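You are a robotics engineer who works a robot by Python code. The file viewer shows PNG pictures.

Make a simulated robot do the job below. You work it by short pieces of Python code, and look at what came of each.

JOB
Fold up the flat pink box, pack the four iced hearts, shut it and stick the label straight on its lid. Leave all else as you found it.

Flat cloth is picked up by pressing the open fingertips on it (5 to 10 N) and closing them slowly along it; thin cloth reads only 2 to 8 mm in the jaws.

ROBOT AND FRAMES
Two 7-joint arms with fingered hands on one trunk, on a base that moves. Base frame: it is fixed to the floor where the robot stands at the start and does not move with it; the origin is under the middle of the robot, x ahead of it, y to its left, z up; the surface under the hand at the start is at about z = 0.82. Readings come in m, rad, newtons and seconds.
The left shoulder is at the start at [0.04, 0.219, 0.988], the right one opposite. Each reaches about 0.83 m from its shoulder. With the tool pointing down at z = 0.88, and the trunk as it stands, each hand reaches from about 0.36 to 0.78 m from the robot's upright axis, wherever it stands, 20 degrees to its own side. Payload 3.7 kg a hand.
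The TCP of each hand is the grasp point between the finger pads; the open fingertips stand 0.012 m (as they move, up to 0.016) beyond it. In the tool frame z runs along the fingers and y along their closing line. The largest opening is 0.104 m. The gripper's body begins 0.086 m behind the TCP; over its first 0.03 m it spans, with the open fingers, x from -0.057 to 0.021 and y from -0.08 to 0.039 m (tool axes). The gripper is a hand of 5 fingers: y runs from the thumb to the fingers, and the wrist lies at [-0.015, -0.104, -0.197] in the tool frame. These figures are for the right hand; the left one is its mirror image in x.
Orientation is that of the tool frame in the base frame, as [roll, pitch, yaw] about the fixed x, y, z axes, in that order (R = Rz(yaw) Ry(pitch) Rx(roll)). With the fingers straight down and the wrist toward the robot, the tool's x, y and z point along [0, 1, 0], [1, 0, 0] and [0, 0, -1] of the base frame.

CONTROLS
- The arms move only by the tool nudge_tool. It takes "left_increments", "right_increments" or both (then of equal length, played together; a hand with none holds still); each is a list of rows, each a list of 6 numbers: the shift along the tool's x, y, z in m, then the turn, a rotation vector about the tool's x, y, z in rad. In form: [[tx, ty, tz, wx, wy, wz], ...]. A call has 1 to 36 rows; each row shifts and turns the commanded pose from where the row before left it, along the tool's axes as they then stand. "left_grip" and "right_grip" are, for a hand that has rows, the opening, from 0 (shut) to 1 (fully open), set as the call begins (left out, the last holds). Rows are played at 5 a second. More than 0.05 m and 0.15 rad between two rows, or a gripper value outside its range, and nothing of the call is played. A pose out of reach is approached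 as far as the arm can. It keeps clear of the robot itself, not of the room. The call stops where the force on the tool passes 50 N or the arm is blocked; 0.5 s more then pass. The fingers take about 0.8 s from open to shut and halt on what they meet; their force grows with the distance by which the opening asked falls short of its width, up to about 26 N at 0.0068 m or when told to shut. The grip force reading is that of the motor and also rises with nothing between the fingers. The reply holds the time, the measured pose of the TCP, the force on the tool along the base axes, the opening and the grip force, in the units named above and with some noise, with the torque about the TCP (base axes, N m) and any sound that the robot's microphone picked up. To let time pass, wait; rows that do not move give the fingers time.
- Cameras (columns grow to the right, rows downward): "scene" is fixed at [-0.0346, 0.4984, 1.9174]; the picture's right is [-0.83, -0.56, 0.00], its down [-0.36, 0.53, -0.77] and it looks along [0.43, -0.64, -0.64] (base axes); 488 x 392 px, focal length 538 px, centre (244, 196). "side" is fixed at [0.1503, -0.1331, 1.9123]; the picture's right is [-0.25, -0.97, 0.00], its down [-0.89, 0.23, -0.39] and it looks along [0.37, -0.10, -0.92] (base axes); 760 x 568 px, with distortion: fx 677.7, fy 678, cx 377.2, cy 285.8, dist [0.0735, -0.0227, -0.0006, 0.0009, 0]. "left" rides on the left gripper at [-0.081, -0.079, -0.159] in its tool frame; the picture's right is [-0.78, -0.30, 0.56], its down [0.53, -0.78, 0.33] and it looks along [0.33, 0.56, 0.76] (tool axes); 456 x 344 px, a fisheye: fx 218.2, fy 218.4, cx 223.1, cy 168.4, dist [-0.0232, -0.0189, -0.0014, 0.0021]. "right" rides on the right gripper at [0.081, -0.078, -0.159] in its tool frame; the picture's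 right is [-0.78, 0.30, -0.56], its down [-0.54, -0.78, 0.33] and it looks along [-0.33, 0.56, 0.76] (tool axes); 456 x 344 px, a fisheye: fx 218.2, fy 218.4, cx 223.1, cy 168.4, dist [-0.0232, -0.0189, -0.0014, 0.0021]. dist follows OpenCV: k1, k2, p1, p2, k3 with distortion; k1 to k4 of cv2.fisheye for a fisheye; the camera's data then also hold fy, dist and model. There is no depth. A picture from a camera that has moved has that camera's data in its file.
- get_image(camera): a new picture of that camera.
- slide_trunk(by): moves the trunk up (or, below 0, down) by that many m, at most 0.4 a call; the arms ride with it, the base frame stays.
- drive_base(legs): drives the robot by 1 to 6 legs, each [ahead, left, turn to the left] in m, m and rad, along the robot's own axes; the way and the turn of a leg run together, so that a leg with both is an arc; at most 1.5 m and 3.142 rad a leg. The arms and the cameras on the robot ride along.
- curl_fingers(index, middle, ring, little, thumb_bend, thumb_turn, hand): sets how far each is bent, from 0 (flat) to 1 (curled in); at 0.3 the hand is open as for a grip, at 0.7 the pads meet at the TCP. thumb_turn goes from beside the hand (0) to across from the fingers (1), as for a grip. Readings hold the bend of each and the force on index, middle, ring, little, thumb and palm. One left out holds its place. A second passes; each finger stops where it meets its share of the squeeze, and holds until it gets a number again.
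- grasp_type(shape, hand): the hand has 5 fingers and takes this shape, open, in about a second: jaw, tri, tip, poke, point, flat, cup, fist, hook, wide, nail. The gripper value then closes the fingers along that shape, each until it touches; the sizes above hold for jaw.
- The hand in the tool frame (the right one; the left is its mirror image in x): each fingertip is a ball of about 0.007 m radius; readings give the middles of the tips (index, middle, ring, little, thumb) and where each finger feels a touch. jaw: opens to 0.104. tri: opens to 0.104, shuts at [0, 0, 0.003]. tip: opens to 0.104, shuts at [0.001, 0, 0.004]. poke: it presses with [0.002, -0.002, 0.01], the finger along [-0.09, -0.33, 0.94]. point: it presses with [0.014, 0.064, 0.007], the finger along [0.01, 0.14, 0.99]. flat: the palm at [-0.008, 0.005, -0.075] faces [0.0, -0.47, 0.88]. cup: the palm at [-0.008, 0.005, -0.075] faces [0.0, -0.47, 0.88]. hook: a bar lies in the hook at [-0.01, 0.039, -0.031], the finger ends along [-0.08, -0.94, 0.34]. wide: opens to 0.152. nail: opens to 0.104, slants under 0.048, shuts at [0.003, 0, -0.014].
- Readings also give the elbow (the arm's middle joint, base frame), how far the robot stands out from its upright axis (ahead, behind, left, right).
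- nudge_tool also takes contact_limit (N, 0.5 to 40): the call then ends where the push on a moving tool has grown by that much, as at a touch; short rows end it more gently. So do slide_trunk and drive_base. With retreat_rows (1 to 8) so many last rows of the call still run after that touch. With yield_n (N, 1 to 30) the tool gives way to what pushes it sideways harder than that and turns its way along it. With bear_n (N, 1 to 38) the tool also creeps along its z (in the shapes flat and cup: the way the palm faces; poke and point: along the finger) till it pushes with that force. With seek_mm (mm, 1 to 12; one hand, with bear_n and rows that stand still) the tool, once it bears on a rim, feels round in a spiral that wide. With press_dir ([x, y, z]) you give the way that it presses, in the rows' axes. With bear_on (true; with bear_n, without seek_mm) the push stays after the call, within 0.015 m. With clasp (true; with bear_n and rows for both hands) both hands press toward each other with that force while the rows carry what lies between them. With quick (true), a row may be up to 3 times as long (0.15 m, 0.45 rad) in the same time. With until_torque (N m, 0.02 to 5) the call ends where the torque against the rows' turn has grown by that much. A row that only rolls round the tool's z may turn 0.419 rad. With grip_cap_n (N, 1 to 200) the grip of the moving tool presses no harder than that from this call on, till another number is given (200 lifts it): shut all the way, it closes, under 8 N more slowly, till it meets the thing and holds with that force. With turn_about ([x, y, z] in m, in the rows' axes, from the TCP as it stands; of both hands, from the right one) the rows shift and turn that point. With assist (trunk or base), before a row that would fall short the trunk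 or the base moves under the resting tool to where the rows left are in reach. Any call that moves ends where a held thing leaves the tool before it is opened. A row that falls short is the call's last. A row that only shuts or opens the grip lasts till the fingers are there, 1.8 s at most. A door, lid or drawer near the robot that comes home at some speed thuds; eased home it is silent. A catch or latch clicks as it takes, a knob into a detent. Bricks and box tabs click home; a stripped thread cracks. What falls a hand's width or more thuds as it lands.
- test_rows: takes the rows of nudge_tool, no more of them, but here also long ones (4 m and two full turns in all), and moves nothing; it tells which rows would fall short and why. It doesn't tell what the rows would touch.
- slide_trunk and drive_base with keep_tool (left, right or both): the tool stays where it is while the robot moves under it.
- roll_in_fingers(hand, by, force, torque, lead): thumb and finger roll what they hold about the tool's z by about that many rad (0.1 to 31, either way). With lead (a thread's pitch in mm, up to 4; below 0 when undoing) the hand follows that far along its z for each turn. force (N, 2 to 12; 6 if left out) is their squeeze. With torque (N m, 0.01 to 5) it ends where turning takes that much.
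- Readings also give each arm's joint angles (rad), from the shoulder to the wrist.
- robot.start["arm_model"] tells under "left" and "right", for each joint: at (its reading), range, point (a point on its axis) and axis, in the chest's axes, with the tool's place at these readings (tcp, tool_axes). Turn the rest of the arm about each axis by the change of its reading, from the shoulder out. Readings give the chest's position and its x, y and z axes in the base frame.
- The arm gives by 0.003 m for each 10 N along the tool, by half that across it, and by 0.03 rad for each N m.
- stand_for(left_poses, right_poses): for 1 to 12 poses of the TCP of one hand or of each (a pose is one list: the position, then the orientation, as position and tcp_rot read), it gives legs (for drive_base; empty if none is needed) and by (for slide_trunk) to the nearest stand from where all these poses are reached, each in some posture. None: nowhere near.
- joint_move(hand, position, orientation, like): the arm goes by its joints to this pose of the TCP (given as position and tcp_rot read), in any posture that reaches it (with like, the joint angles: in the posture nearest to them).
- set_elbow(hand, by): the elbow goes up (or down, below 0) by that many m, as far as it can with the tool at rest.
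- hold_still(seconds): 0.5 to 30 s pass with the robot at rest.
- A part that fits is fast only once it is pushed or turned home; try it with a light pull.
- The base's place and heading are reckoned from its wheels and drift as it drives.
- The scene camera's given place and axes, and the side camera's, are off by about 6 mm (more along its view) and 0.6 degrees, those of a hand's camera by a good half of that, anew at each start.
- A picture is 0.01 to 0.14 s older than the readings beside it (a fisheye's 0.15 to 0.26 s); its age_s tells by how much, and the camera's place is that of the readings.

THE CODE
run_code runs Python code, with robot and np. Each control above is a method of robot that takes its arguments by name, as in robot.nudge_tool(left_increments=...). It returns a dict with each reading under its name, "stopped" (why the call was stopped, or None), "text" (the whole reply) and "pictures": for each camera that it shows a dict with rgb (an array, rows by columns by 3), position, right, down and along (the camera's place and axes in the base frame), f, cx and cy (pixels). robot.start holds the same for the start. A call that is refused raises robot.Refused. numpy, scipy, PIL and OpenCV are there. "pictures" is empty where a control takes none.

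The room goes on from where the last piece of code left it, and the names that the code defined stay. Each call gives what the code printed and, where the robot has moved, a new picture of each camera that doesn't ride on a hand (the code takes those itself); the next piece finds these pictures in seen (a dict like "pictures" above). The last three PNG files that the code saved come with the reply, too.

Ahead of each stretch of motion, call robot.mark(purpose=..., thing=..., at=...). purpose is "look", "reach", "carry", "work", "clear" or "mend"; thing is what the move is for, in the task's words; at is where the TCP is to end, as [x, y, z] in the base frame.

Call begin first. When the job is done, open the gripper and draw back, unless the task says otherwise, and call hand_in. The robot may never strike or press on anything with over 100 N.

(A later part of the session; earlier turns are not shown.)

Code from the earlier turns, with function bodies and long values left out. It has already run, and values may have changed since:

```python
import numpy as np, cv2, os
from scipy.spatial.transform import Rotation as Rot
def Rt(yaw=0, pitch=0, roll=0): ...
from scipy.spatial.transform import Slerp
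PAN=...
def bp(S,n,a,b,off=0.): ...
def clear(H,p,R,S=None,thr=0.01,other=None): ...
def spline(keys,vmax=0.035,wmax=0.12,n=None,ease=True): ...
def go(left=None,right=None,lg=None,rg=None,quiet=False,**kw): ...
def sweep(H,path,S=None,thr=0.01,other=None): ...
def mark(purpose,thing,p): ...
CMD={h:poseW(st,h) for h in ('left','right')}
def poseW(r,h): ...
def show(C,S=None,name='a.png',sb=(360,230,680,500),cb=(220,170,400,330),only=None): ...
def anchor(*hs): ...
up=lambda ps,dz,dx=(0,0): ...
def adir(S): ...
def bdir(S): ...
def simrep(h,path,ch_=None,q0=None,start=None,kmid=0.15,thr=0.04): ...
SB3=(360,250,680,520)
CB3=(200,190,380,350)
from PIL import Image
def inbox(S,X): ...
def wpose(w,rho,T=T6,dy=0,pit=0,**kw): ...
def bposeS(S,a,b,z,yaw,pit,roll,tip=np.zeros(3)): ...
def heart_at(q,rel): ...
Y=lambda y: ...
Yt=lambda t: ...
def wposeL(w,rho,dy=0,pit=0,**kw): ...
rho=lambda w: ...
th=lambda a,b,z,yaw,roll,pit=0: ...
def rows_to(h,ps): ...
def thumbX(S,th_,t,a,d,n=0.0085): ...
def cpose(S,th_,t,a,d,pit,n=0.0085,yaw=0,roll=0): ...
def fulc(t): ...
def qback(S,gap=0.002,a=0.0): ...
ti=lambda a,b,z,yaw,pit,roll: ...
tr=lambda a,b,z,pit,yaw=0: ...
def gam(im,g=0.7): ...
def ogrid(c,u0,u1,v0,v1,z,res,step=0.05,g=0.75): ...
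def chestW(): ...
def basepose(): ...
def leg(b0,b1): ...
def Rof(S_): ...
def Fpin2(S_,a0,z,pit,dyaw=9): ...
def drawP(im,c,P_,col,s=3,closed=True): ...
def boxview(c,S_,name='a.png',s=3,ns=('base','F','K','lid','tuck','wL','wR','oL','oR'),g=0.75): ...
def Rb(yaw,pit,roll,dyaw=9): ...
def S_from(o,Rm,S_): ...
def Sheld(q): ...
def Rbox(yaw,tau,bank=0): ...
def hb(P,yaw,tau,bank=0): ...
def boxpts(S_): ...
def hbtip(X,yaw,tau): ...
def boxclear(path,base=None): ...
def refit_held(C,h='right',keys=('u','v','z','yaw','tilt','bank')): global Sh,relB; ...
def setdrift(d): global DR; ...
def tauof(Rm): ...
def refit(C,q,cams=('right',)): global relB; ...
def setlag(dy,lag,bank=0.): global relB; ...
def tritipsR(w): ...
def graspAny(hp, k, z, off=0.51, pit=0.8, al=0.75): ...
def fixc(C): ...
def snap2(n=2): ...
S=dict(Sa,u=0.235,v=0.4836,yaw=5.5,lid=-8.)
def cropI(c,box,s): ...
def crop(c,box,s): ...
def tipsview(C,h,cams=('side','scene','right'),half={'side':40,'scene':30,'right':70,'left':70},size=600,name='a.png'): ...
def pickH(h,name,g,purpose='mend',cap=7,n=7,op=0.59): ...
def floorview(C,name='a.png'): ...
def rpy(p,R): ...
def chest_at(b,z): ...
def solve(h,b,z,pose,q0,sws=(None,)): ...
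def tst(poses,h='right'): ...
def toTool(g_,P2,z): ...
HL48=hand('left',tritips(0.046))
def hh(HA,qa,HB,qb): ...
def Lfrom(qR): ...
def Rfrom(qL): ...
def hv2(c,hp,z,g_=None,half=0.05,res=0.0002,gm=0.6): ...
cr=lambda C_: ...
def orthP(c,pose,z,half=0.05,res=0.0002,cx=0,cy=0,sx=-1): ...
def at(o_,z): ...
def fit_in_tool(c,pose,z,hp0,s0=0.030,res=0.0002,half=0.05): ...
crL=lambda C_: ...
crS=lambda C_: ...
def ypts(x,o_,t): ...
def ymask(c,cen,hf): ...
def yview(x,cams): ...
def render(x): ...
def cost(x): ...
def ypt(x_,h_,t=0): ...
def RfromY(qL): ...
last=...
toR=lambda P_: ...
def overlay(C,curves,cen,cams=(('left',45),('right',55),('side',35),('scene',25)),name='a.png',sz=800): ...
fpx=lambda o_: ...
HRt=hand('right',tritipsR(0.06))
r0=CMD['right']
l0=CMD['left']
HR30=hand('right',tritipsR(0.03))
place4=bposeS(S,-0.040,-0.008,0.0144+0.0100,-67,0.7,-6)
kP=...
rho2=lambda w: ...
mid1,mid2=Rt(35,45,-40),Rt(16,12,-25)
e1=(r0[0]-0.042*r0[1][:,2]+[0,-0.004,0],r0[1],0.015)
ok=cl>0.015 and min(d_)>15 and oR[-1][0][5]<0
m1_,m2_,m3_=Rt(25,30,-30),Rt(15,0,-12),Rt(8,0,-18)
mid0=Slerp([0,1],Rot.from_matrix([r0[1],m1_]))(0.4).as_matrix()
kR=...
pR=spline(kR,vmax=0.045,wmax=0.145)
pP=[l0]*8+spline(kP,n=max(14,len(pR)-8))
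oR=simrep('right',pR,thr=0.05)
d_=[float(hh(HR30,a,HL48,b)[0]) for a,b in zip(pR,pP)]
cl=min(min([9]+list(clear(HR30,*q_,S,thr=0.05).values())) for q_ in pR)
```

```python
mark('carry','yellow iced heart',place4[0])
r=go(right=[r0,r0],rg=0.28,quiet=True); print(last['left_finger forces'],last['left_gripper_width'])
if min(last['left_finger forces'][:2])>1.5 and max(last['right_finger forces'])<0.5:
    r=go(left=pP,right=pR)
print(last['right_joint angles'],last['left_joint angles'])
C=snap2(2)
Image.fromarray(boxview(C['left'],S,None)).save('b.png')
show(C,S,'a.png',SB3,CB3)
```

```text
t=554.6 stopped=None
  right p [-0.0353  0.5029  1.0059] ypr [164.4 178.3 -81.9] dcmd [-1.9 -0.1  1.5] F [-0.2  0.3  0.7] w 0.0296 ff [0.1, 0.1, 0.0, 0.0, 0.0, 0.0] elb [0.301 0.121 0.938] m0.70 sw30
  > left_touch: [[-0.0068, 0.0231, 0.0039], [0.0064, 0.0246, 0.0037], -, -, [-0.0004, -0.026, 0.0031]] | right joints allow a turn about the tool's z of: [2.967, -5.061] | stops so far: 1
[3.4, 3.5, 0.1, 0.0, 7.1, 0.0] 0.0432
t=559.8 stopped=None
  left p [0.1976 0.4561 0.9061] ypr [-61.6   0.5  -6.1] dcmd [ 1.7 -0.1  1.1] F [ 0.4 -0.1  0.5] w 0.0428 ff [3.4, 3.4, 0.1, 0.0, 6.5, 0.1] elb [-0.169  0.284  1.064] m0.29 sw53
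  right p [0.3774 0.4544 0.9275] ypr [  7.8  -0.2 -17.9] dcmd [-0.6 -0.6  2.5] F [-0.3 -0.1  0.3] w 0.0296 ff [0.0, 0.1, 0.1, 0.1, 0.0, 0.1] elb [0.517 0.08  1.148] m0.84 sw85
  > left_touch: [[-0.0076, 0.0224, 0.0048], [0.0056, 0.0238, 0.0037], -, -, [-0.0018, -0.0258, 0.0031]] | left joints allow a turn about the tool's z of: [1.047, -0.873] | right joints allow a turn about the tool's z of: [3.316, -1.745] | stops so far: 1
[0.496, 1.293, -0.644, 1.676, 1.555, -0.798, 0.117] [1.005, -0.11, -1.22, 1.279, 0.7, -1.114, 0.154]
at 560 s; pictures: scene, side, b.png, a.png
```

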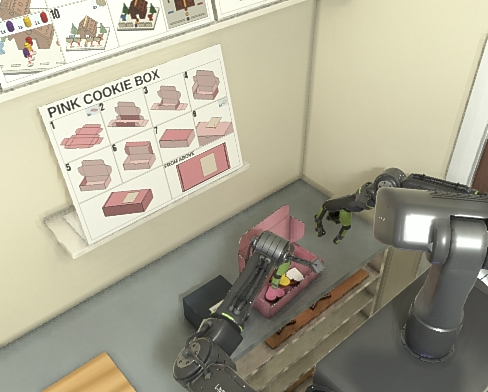

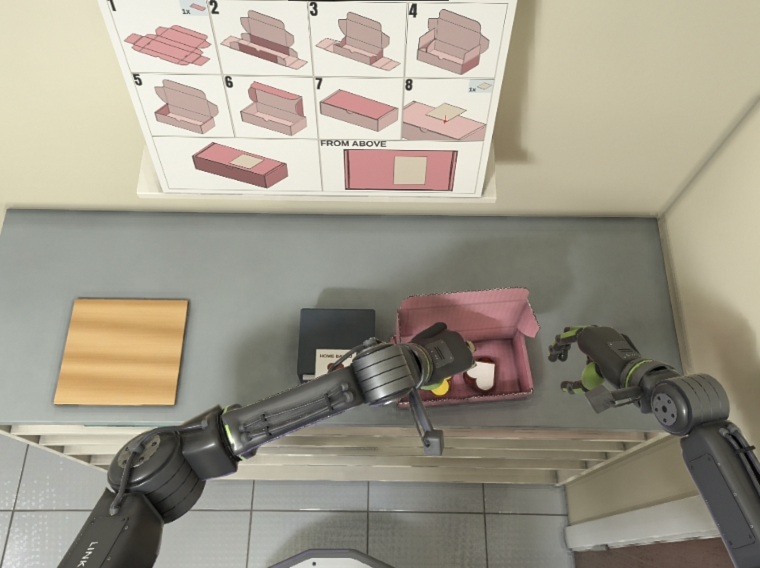

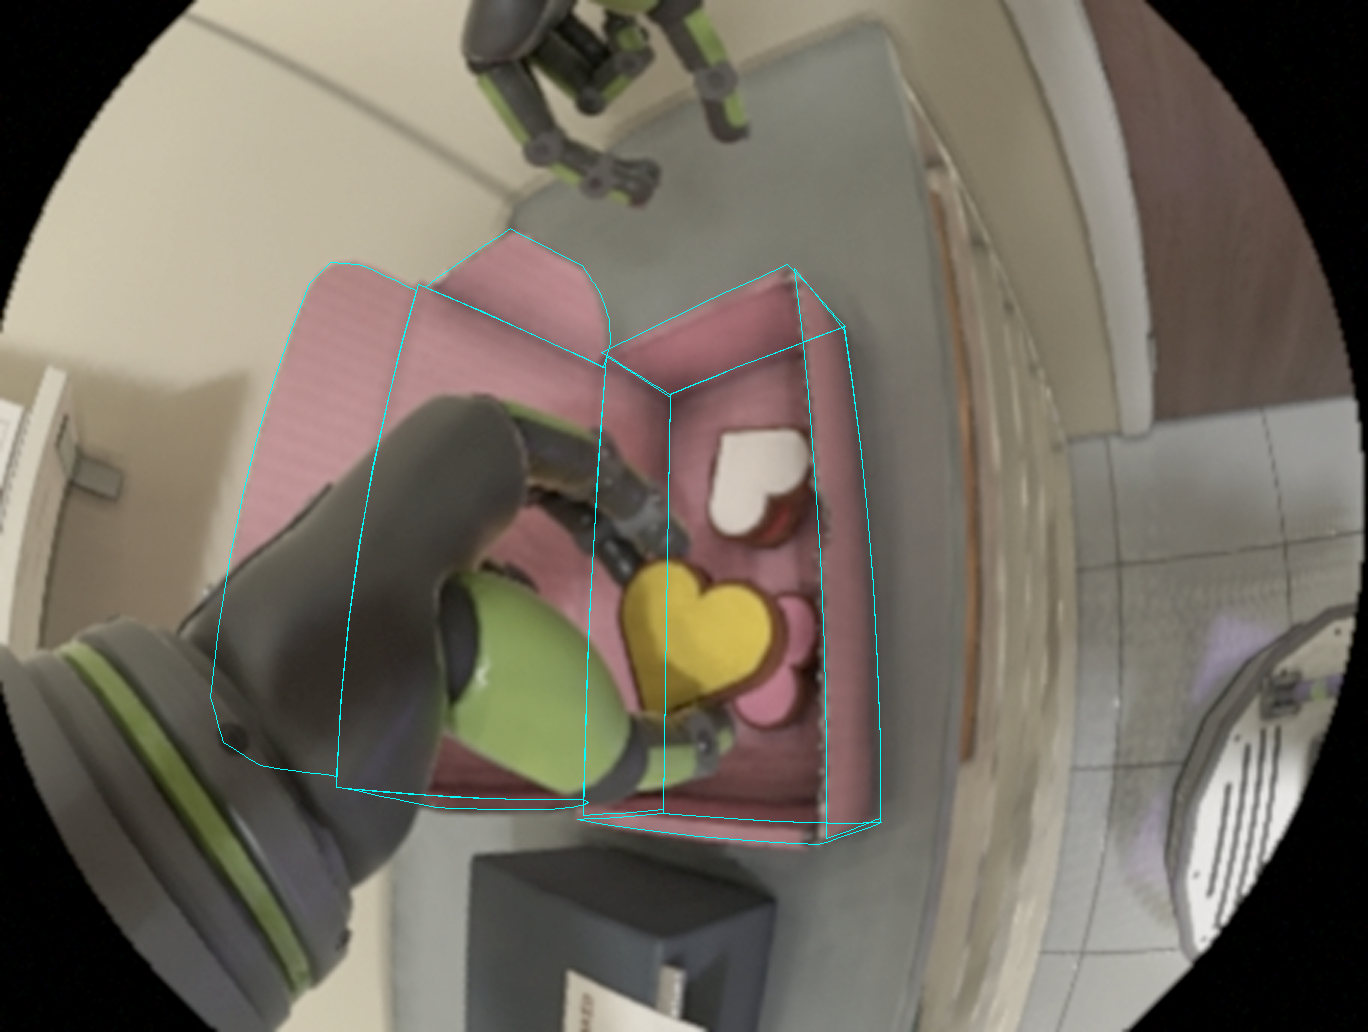

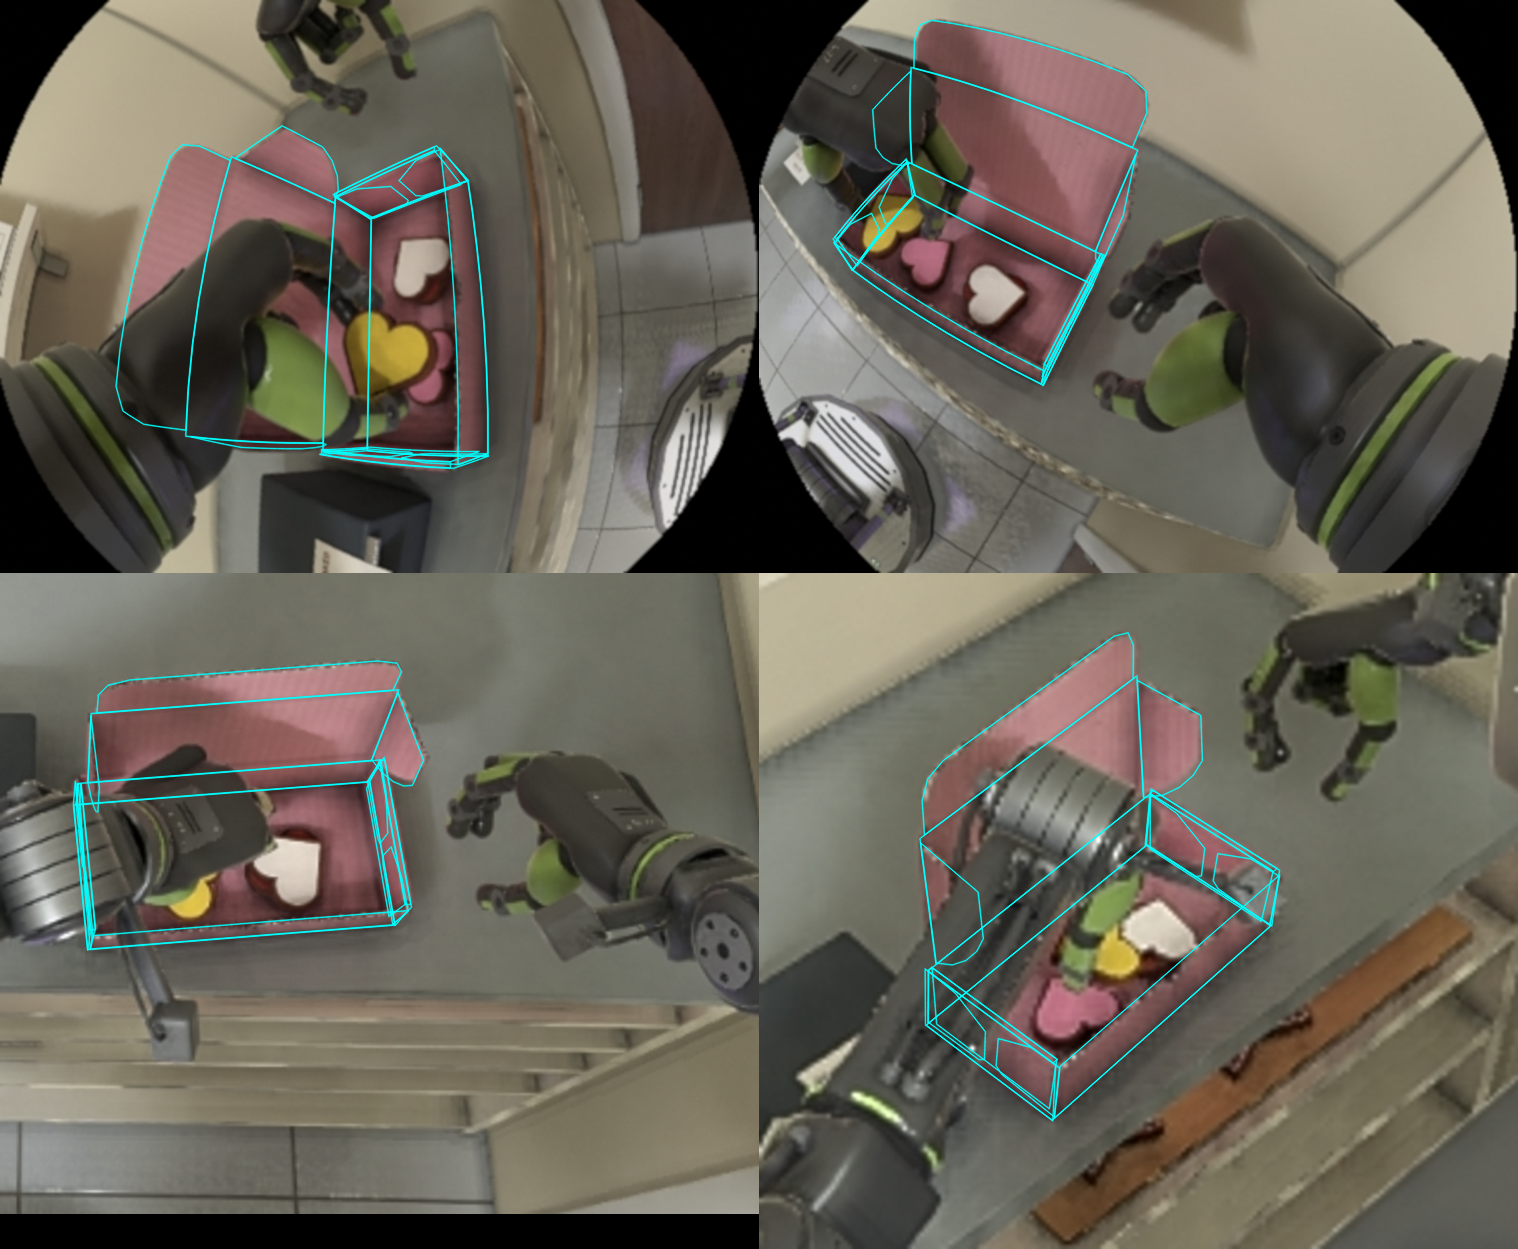

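```python
anchor('left')
place4=bposeS(S,-0.0385,-0.0062,0.0144+0.0100,-67,0.7,-6)
mark('carry','yellow iced heart',place4[0])
r=go(left=spline([CMD['left'],up(place4,0.035)+(0.015,),up(place4,0.008)],vmax=0.025),quiet=True)
r=go(left=spline([CMD['left'],up(place4,-0.004)],n=3,ease=False),contact_limit=1.5)
anchor('left'); qd=CMD['left']
if poseW(last,'left')[0][2]<0.8485:
    r=go(left=[qd,qd],lg=0.55,quiet=True)
C=snap2(2)
Image.fromarray(boxview(C['left'],S,None)).save('b.png')
Image.fromarray(gam(C['right']['rgb'],0.7)[60:230,20:230]).resize((1260,1020),Image.LANCZOS).save('a.png')
print(inbox(S,poseW(last,'left')[0]),last['left_fingertips'])
```

```text
t=561.7 stopped=None
  left p [0.1972 0.4723 0.8522] ypr [-61.6   0.5  -6.1] dcmd [-0.1  2.2 -0.8] F [ 0.5  0.  -0.3] w 0.0428 ff [3.3, 3.3, 0.0, 0.0, 6.4, 0.0] elb [-0.165  0.299  1.083] m0.29 sw68
  > left_touch: [[-0.0067, 0.0233, 0.004], [0.0059, 0.024, 0.0044], -, -, [-0.0011, -0.0256, 0.0032]] | left joints allow a turn about the tool's z of: [0.698, -1.047] | stops so far: 1
t=562.8 stopped=None
  left p [0.1965 0.4723 0.8404] ypr [-61.5   0.5  -6.1] dcmd [-0.8  2.1 -0.6] F [-0.8 -0.4  0.5] w 0.0427 ff [3.5, 3.3, 0.0, 0.0, 6.5, 0.0] elb [-0.166  0.296  1.074] m0.29 sw68
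  right p [0.3776 0.4546 0.9273] ypr [  7.8  -0.2 -17.9] dcmd [-0.4 -0.4  2.3] F [-0.   0.4 -0.4] w 0.0296 ff [0.1, 0.0, 0.0, 0.1, 0.0, 0.1] elb [0.516 0.08  1.146] m0.84 sw85
  > left_touch: [[-0.0065, 0.0233, 0.0041], [0.0064, 0.0239, 0.0044], -, -, [0.0002, -0.026, 0.0032]] | left joints allow a turn about the tool's z of: [0.698, -0.873] | stops so far: 1
t=564.3 stopped=None
  left p [0.1962 0.4719 0.84  ] ypr [-61.5   0.5  -6.1] dcmd [-0.3 -0.4 -0.4] F [0.7 0.5 0.2] w 0.0571 ff [0.0, 0.1, 0.1, 0.0, 0.1, 0.0] elb [-0.166  0.296  1.074] m0.29 sw68
  > left joints allow a turn about the tool's z of: [0.698, -0.873] | stops so far: 1
[-0.0394 -0.0044  0.0194] [[-0.0087, 0.036, 0.0043], [0.0093, 0.0362, 0.0044], [0.0246, -0.0081, -0.0559], [0.0362, -0.0077, -0.0618], [-0.0001, -0.0375, 0.0033]]
at 564 s; pictures: scene, side, b.png, a.png
```

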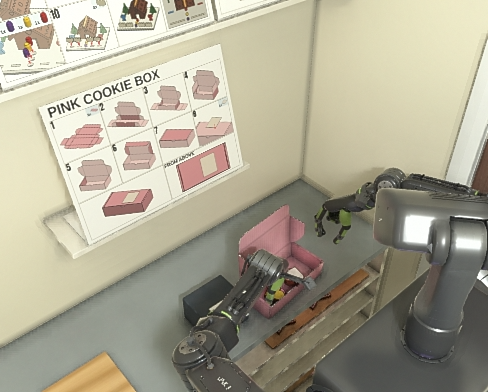

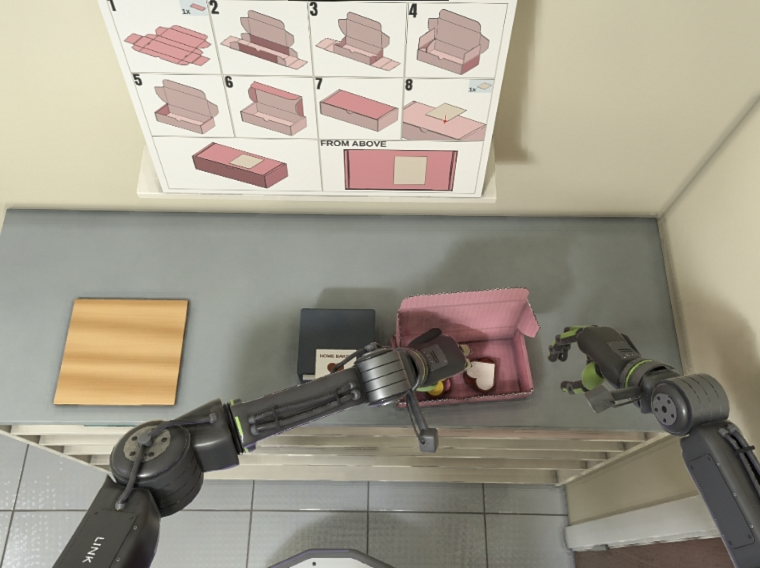

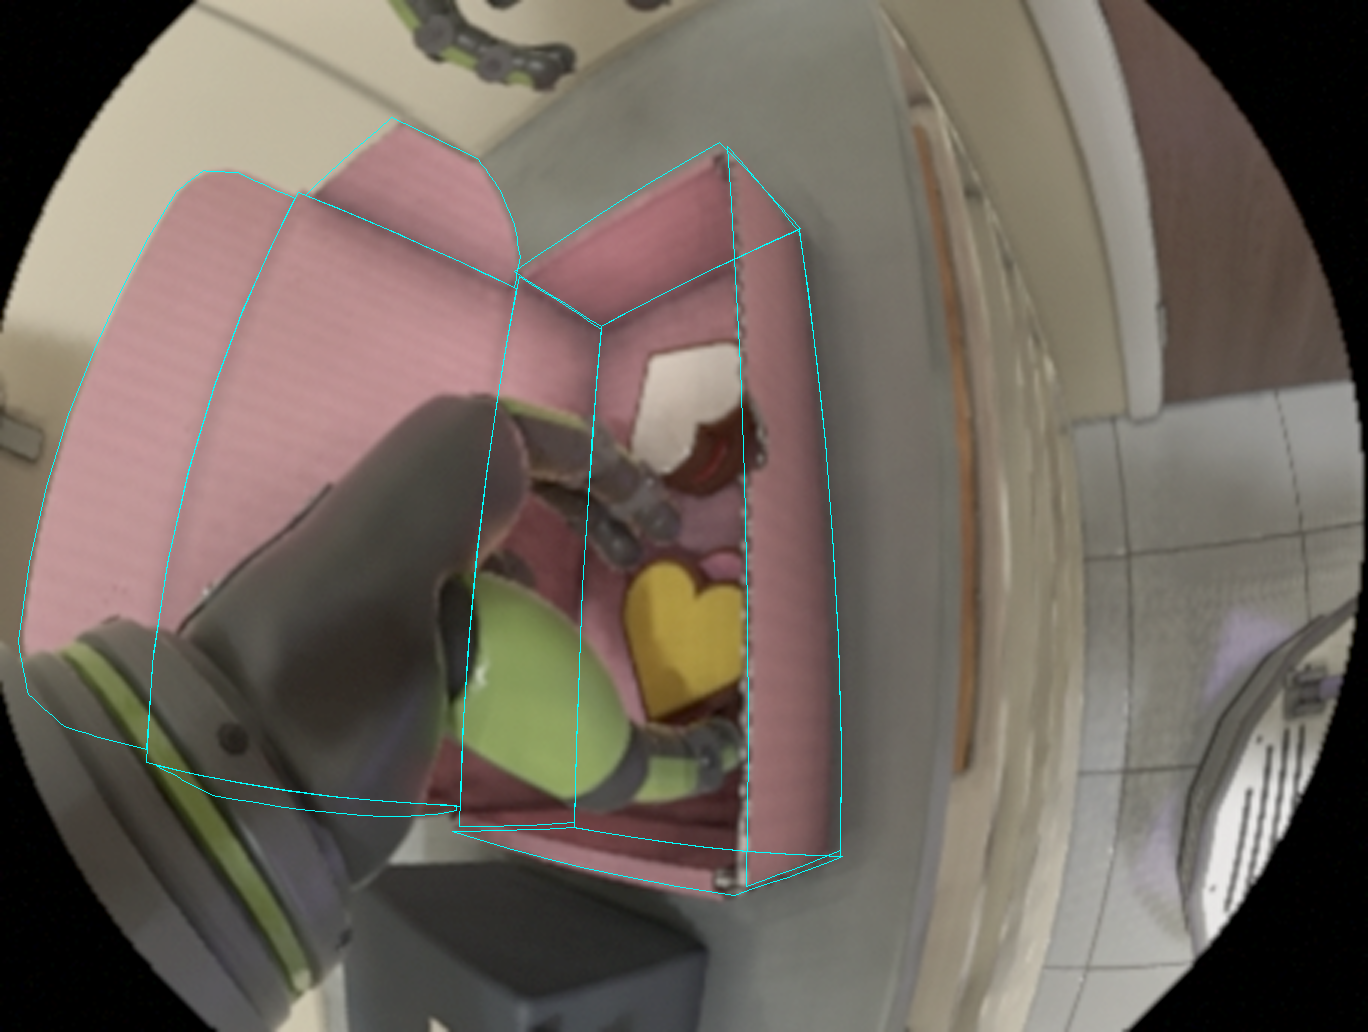

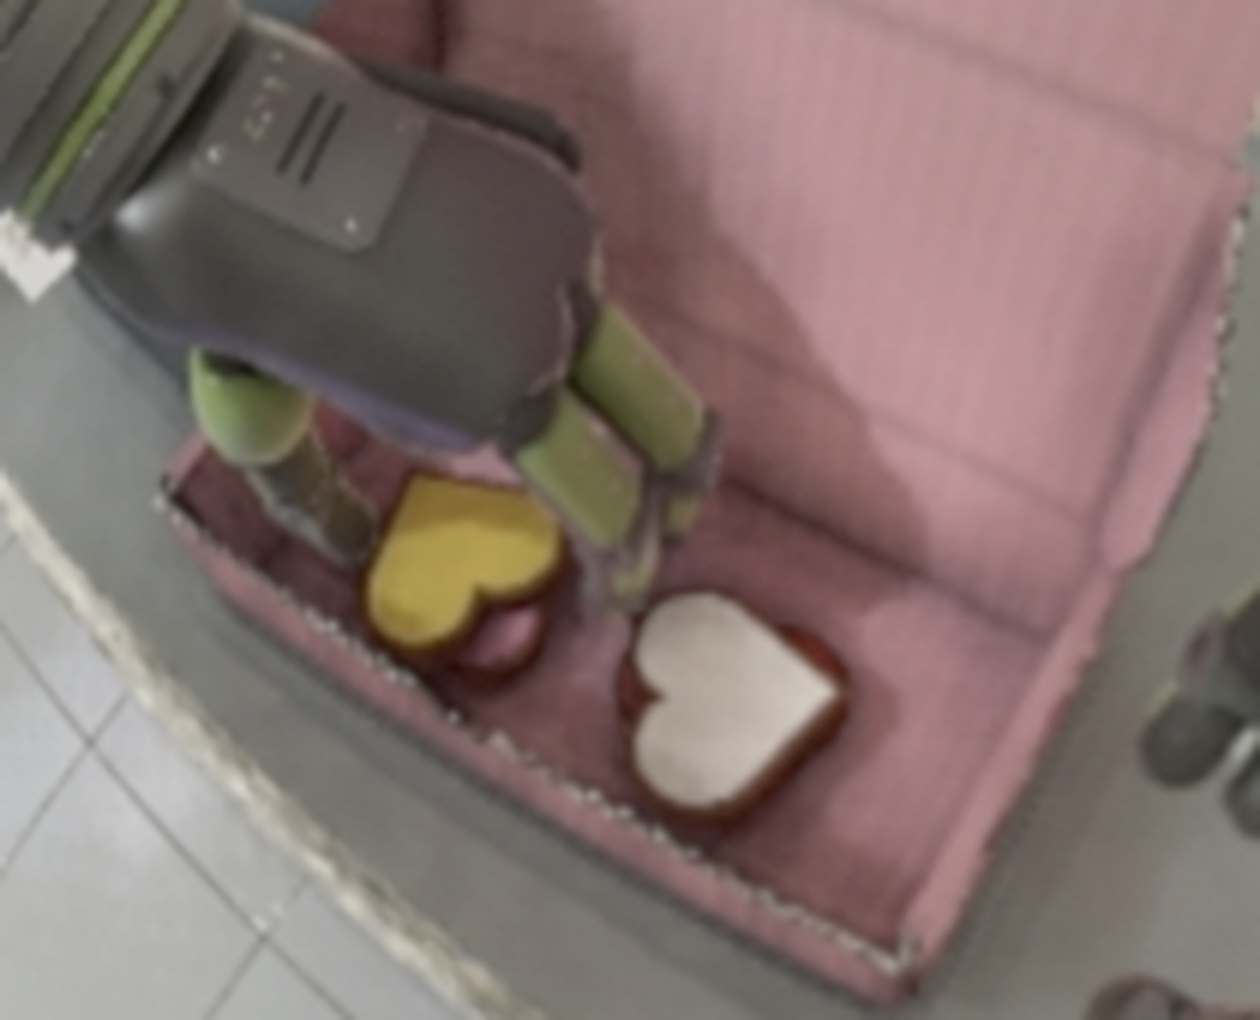

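```python
anchor('left')
hold=(CMD['left'][0]-0.0015*bdir(S)+[0,0,-0.004],CMD['left'][1])
mark('mend','pink box',hold[0])
r=go(left=[hold]*6,bear_n=7,bear_on=True)
print(inbox(S,poseW(last,'left')[0]),last['left_fingertips'])
Tt=tritipsR(0.06)
w0=wpose(75,rho2(75),T=Tt,r=0.029,h=0.052); preW=(w0[0]+0.012*adir(S),w0[1])
anchor('right')
pR=spline([CMD['right'],(np.array([0.372,0.52,0.927]),Rt(6.5,0,-26)),preW],vmax=0.03)
sweep(HRt,pR,S,thr=0.02); oR=simrep('right',pR+[wpose(w,rho2(w),T=Tt,r=0.029,h=0.052) for w in (75,100,130,160,181)],thr=0.06)
```

```text
t=566.0 stopped=None
  left p [0.1977 0.4703 0.8342] ypr [-61.5   0.4  -6.1] dcmd [ 1.4 -0.1 -1.8] F [-1.3 -0.1  8. ] w 0.0589 ff [2.0, 0.0, 0.0, 0.0, 5.4, 0.1] elb [-0.164  0.291  1.074] m0.28 sw67
  right p [0.3776 0.4545 0.9274] ypr [  7.8  -0.2 -17.9] dcmd [-0.4 -0.5  2.4] F [ 0.  -0.4  0. ] w 0.0296 ff [0.0, 0.0, 0.0, 0.0, 0.0, 0.1] elb [0.52  0.077 1.146] m0.84 sw85
  > left_touch: [[-0.0127, 0.038, 0.0121], -, -, -, [-0.0024, -0.0413, 0.0117]] | left joints allow a turn about the tool's z of: [0.698, -0.873] | stops so far: 1
[-0.0381 -0.0061  0.0136] [[-0.0087, 0.036, 0.0043], [0.0093, 0.0362, 0.0044], [0.0256, -0.0073, -0.0553], [0.0362, -0.0077, -0.0618], [-0.0001, -0.0375, 0.0033]]
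clear(5 rows): wR/index:15@0 wR/thumb:12@4
right margin 0.63@9 links: wallR:39@0 frame:37@0 | end elbow [0.36  0.217 1.024] q [ 0.71  0.45  0.13  0.84  1.33 -1.38 -0.22]
at 566 s; pictures: scene, side
```

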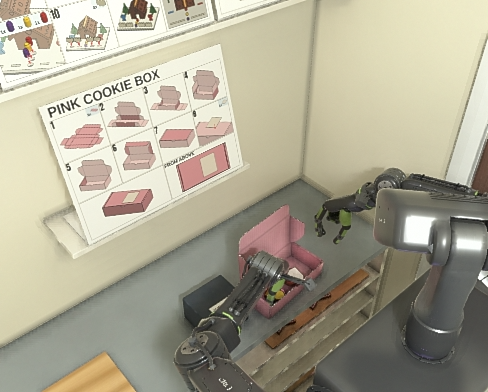

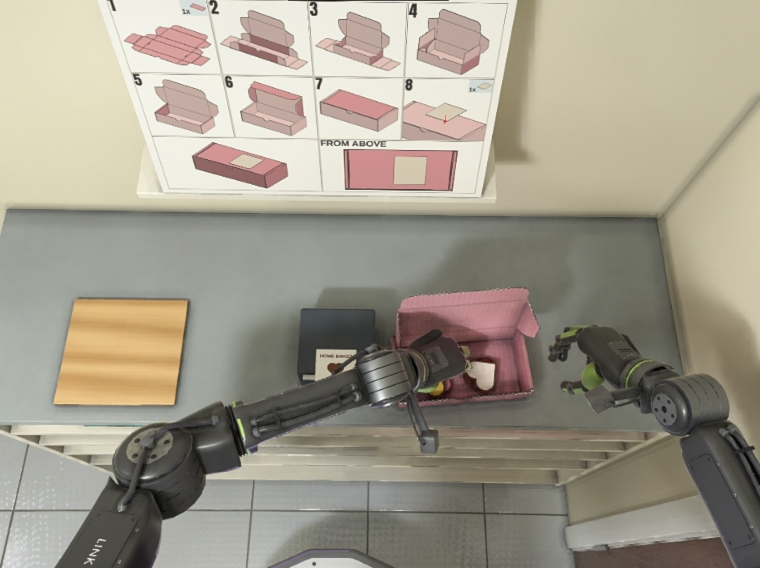

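```python
mark('mend','pink box right lid wing',preW[0])
r=go(right=pR,rg=0.58,grip_cap_n=200)
C=snap2(2)
print(last['right_fingertips'])
show(C,S,'a.png',SB3,CB3)
p,R=poseW(last,'right'); th=p+R@np.array(last['right_fingertips'][4])
overlay(C,[(np.array([bp(S,'wR',a,b,0) for a,b in PAN['wR'][3]]),(255,255,0))],th,cams=(('left',45),('right',75),('side',40),('scene',35)),name='b.png',sz=700)
```

```text
t=567.5 stopped=None
  left p [0.1974 0.4703 0.8343] ypr [-61.3   1.   -6.1] dcmd [-0.5 -0.1  2.5] F [-1.4 -0.4  6.7] w 0.0576 ff [2.8, 0.0, 0.0, 0.0, 3.7, 0.0] elb [-0.168  0.291  1.073] m0.28 sw67
  right p [0.3539 0.5594 0.9265] ypr [  5.3  -0.2 -30.1] dcmd [ 0.5 -1.3 -0.6] F [0.1 0.7 0.4] w 0.0593 ff [0.0, 0.1, 0.1, 0.1, 0.1, 0.1] elb [0.456 0.177 1.091] m1.01 sw64
  > left_touch: [[-0.0127, 0.0381, 0.0121], -, -, -, [-0.004, -0.0404, 0.0121]] | right joints allow a turn about the tool's z of: [2.094, -0.698] | stops so far: 1
[[0.0094, 0.037, 0.0042], [-0.0074, 0.037, 0.0044], [-0.0247, -0.0074, -0.0551], [-0.0354, -0.0082, -0.0615], [-0.0002, -0.0383, 0.0027]]
at 568 s; pictures: scene, side, a.png, b.png
```

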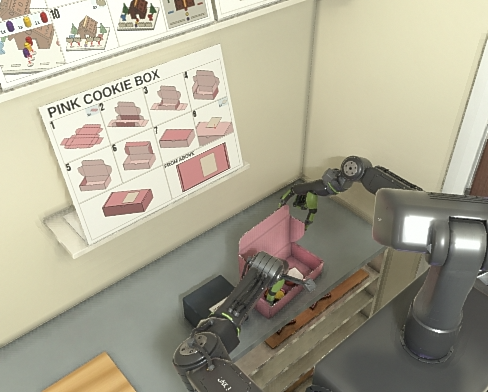

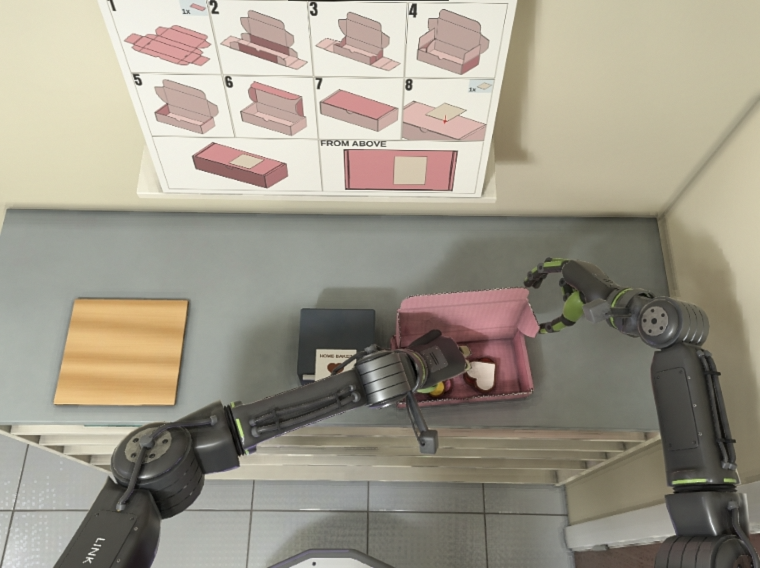

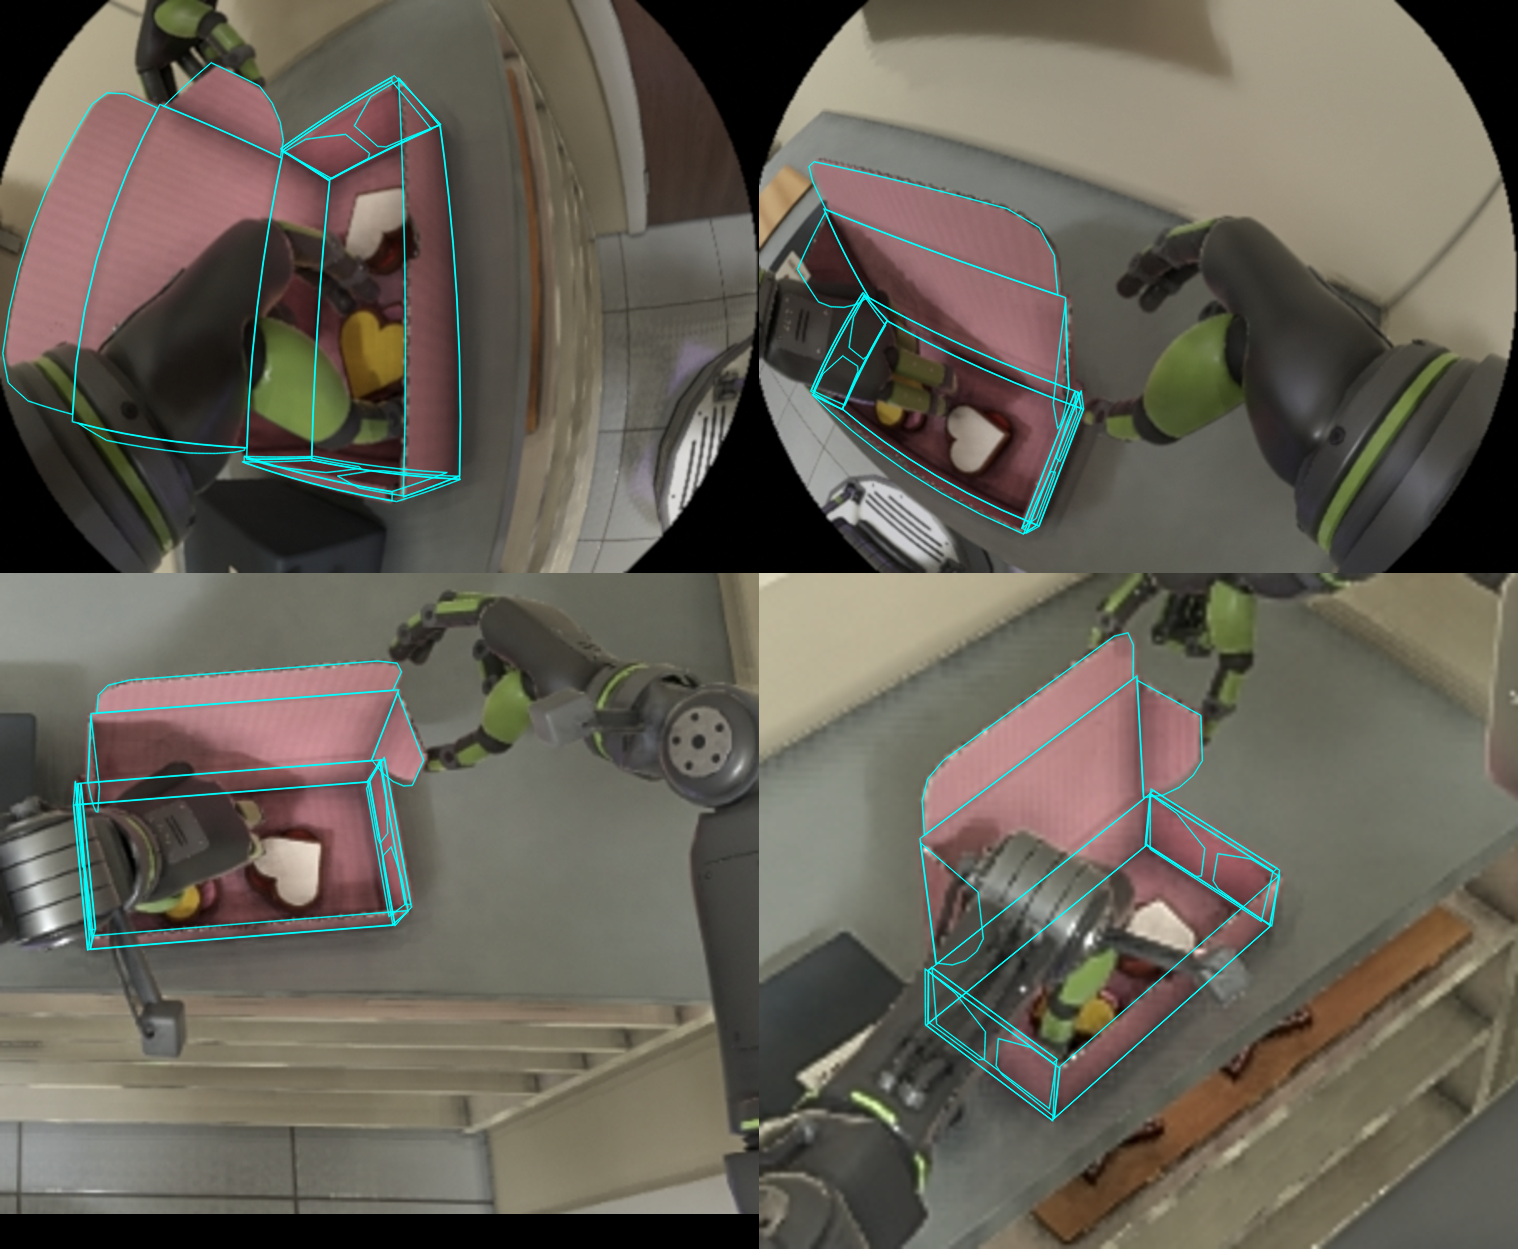

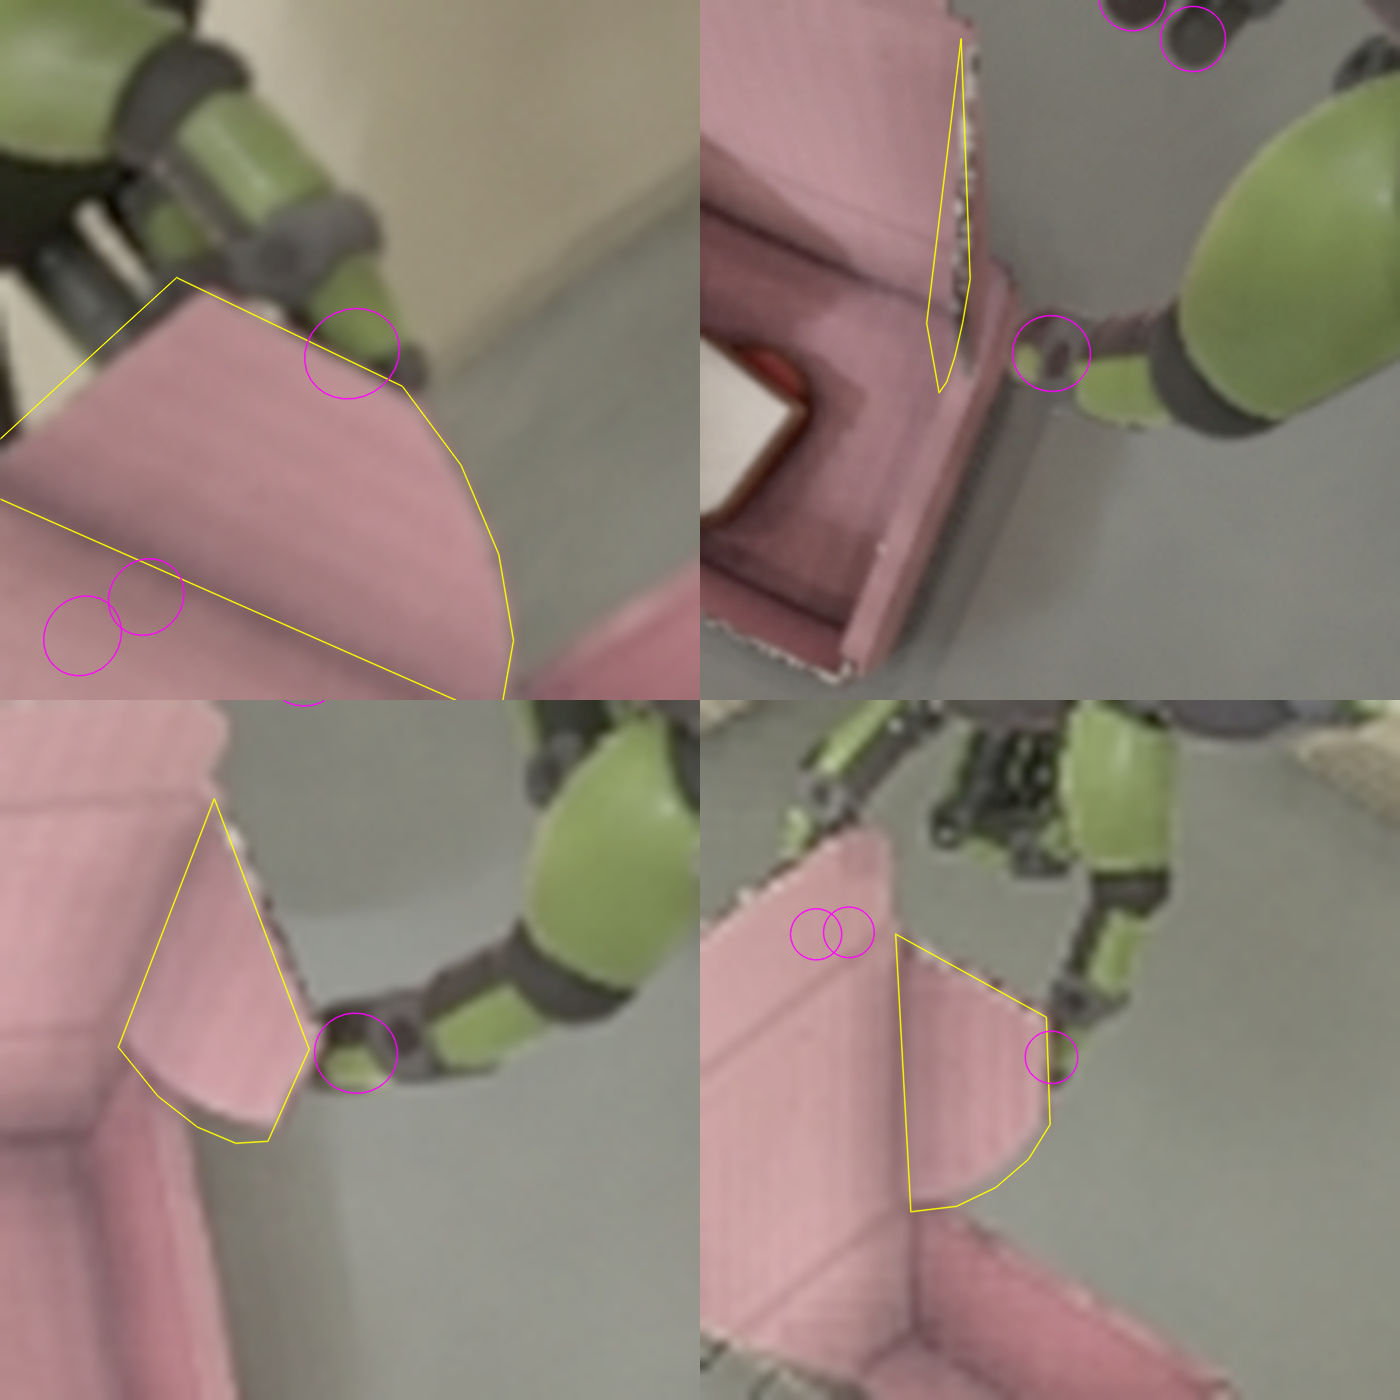

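```python
anchor('right')
wp=lambda w: wpose(w,rho2(w),T=Tt,r=0.028,h=0.052)
pw=[wp(w) for w in (75,88,101,114,127,140,152,164,174,181)]
pw.append((pw[-1][0]+0.004*bdir(S),pw[-1][1]))
mark('mend','pink box right lid wing',pw[-1][0])
r=go(right=pw)
C=snap2(2)
show(C,dict(S,wR=175),'a.png',SB3,CB3)
Image.fromarray(gam(C['right']['rgb'],0.7)[60:300,60:300]).resize((960,960),Image.LANCZOS).save('b.png')
```

```text
t=570.2 stopped=None
  left p [0.1976 0.4703 0.834 ] ypr [-61.3   0.8  -6.1] dcmd [-0.2 -0.2  2.2] F [-1.4  0.2  6.4] w 0.0568 ff [4.0, 0.0, 0.0, 0.0, 1.7, 0.0] elb [-0.163  0.291  1.073] m0.28 sw67
  right p [0.2962 0.5782 0.9239] ypr [  6.    0.2 -55.8] dcmd [-0.8  0.6 -0. ] F [ 0.4 -0.2 -0.8] w 0.0599 ff [0.1, 0.1, 0.0, 0.1, 0.6, 0.1] elb [0.407 0.211 1.059] m0.79 sw51
  > left_touch: [[-0.0126, 0.0385, 0.0121], -, -, -, [-0.0028, -0.0398, 0.0111]] | right_touch: [-, -, -, -, [-0.0002, -0.032, 0.0034]] | right joints allow a turn about the tool's z of: [1.745, -0.349] | stops so far: 1
at 570 s; pictures: scene, side, a.png, b.png
```

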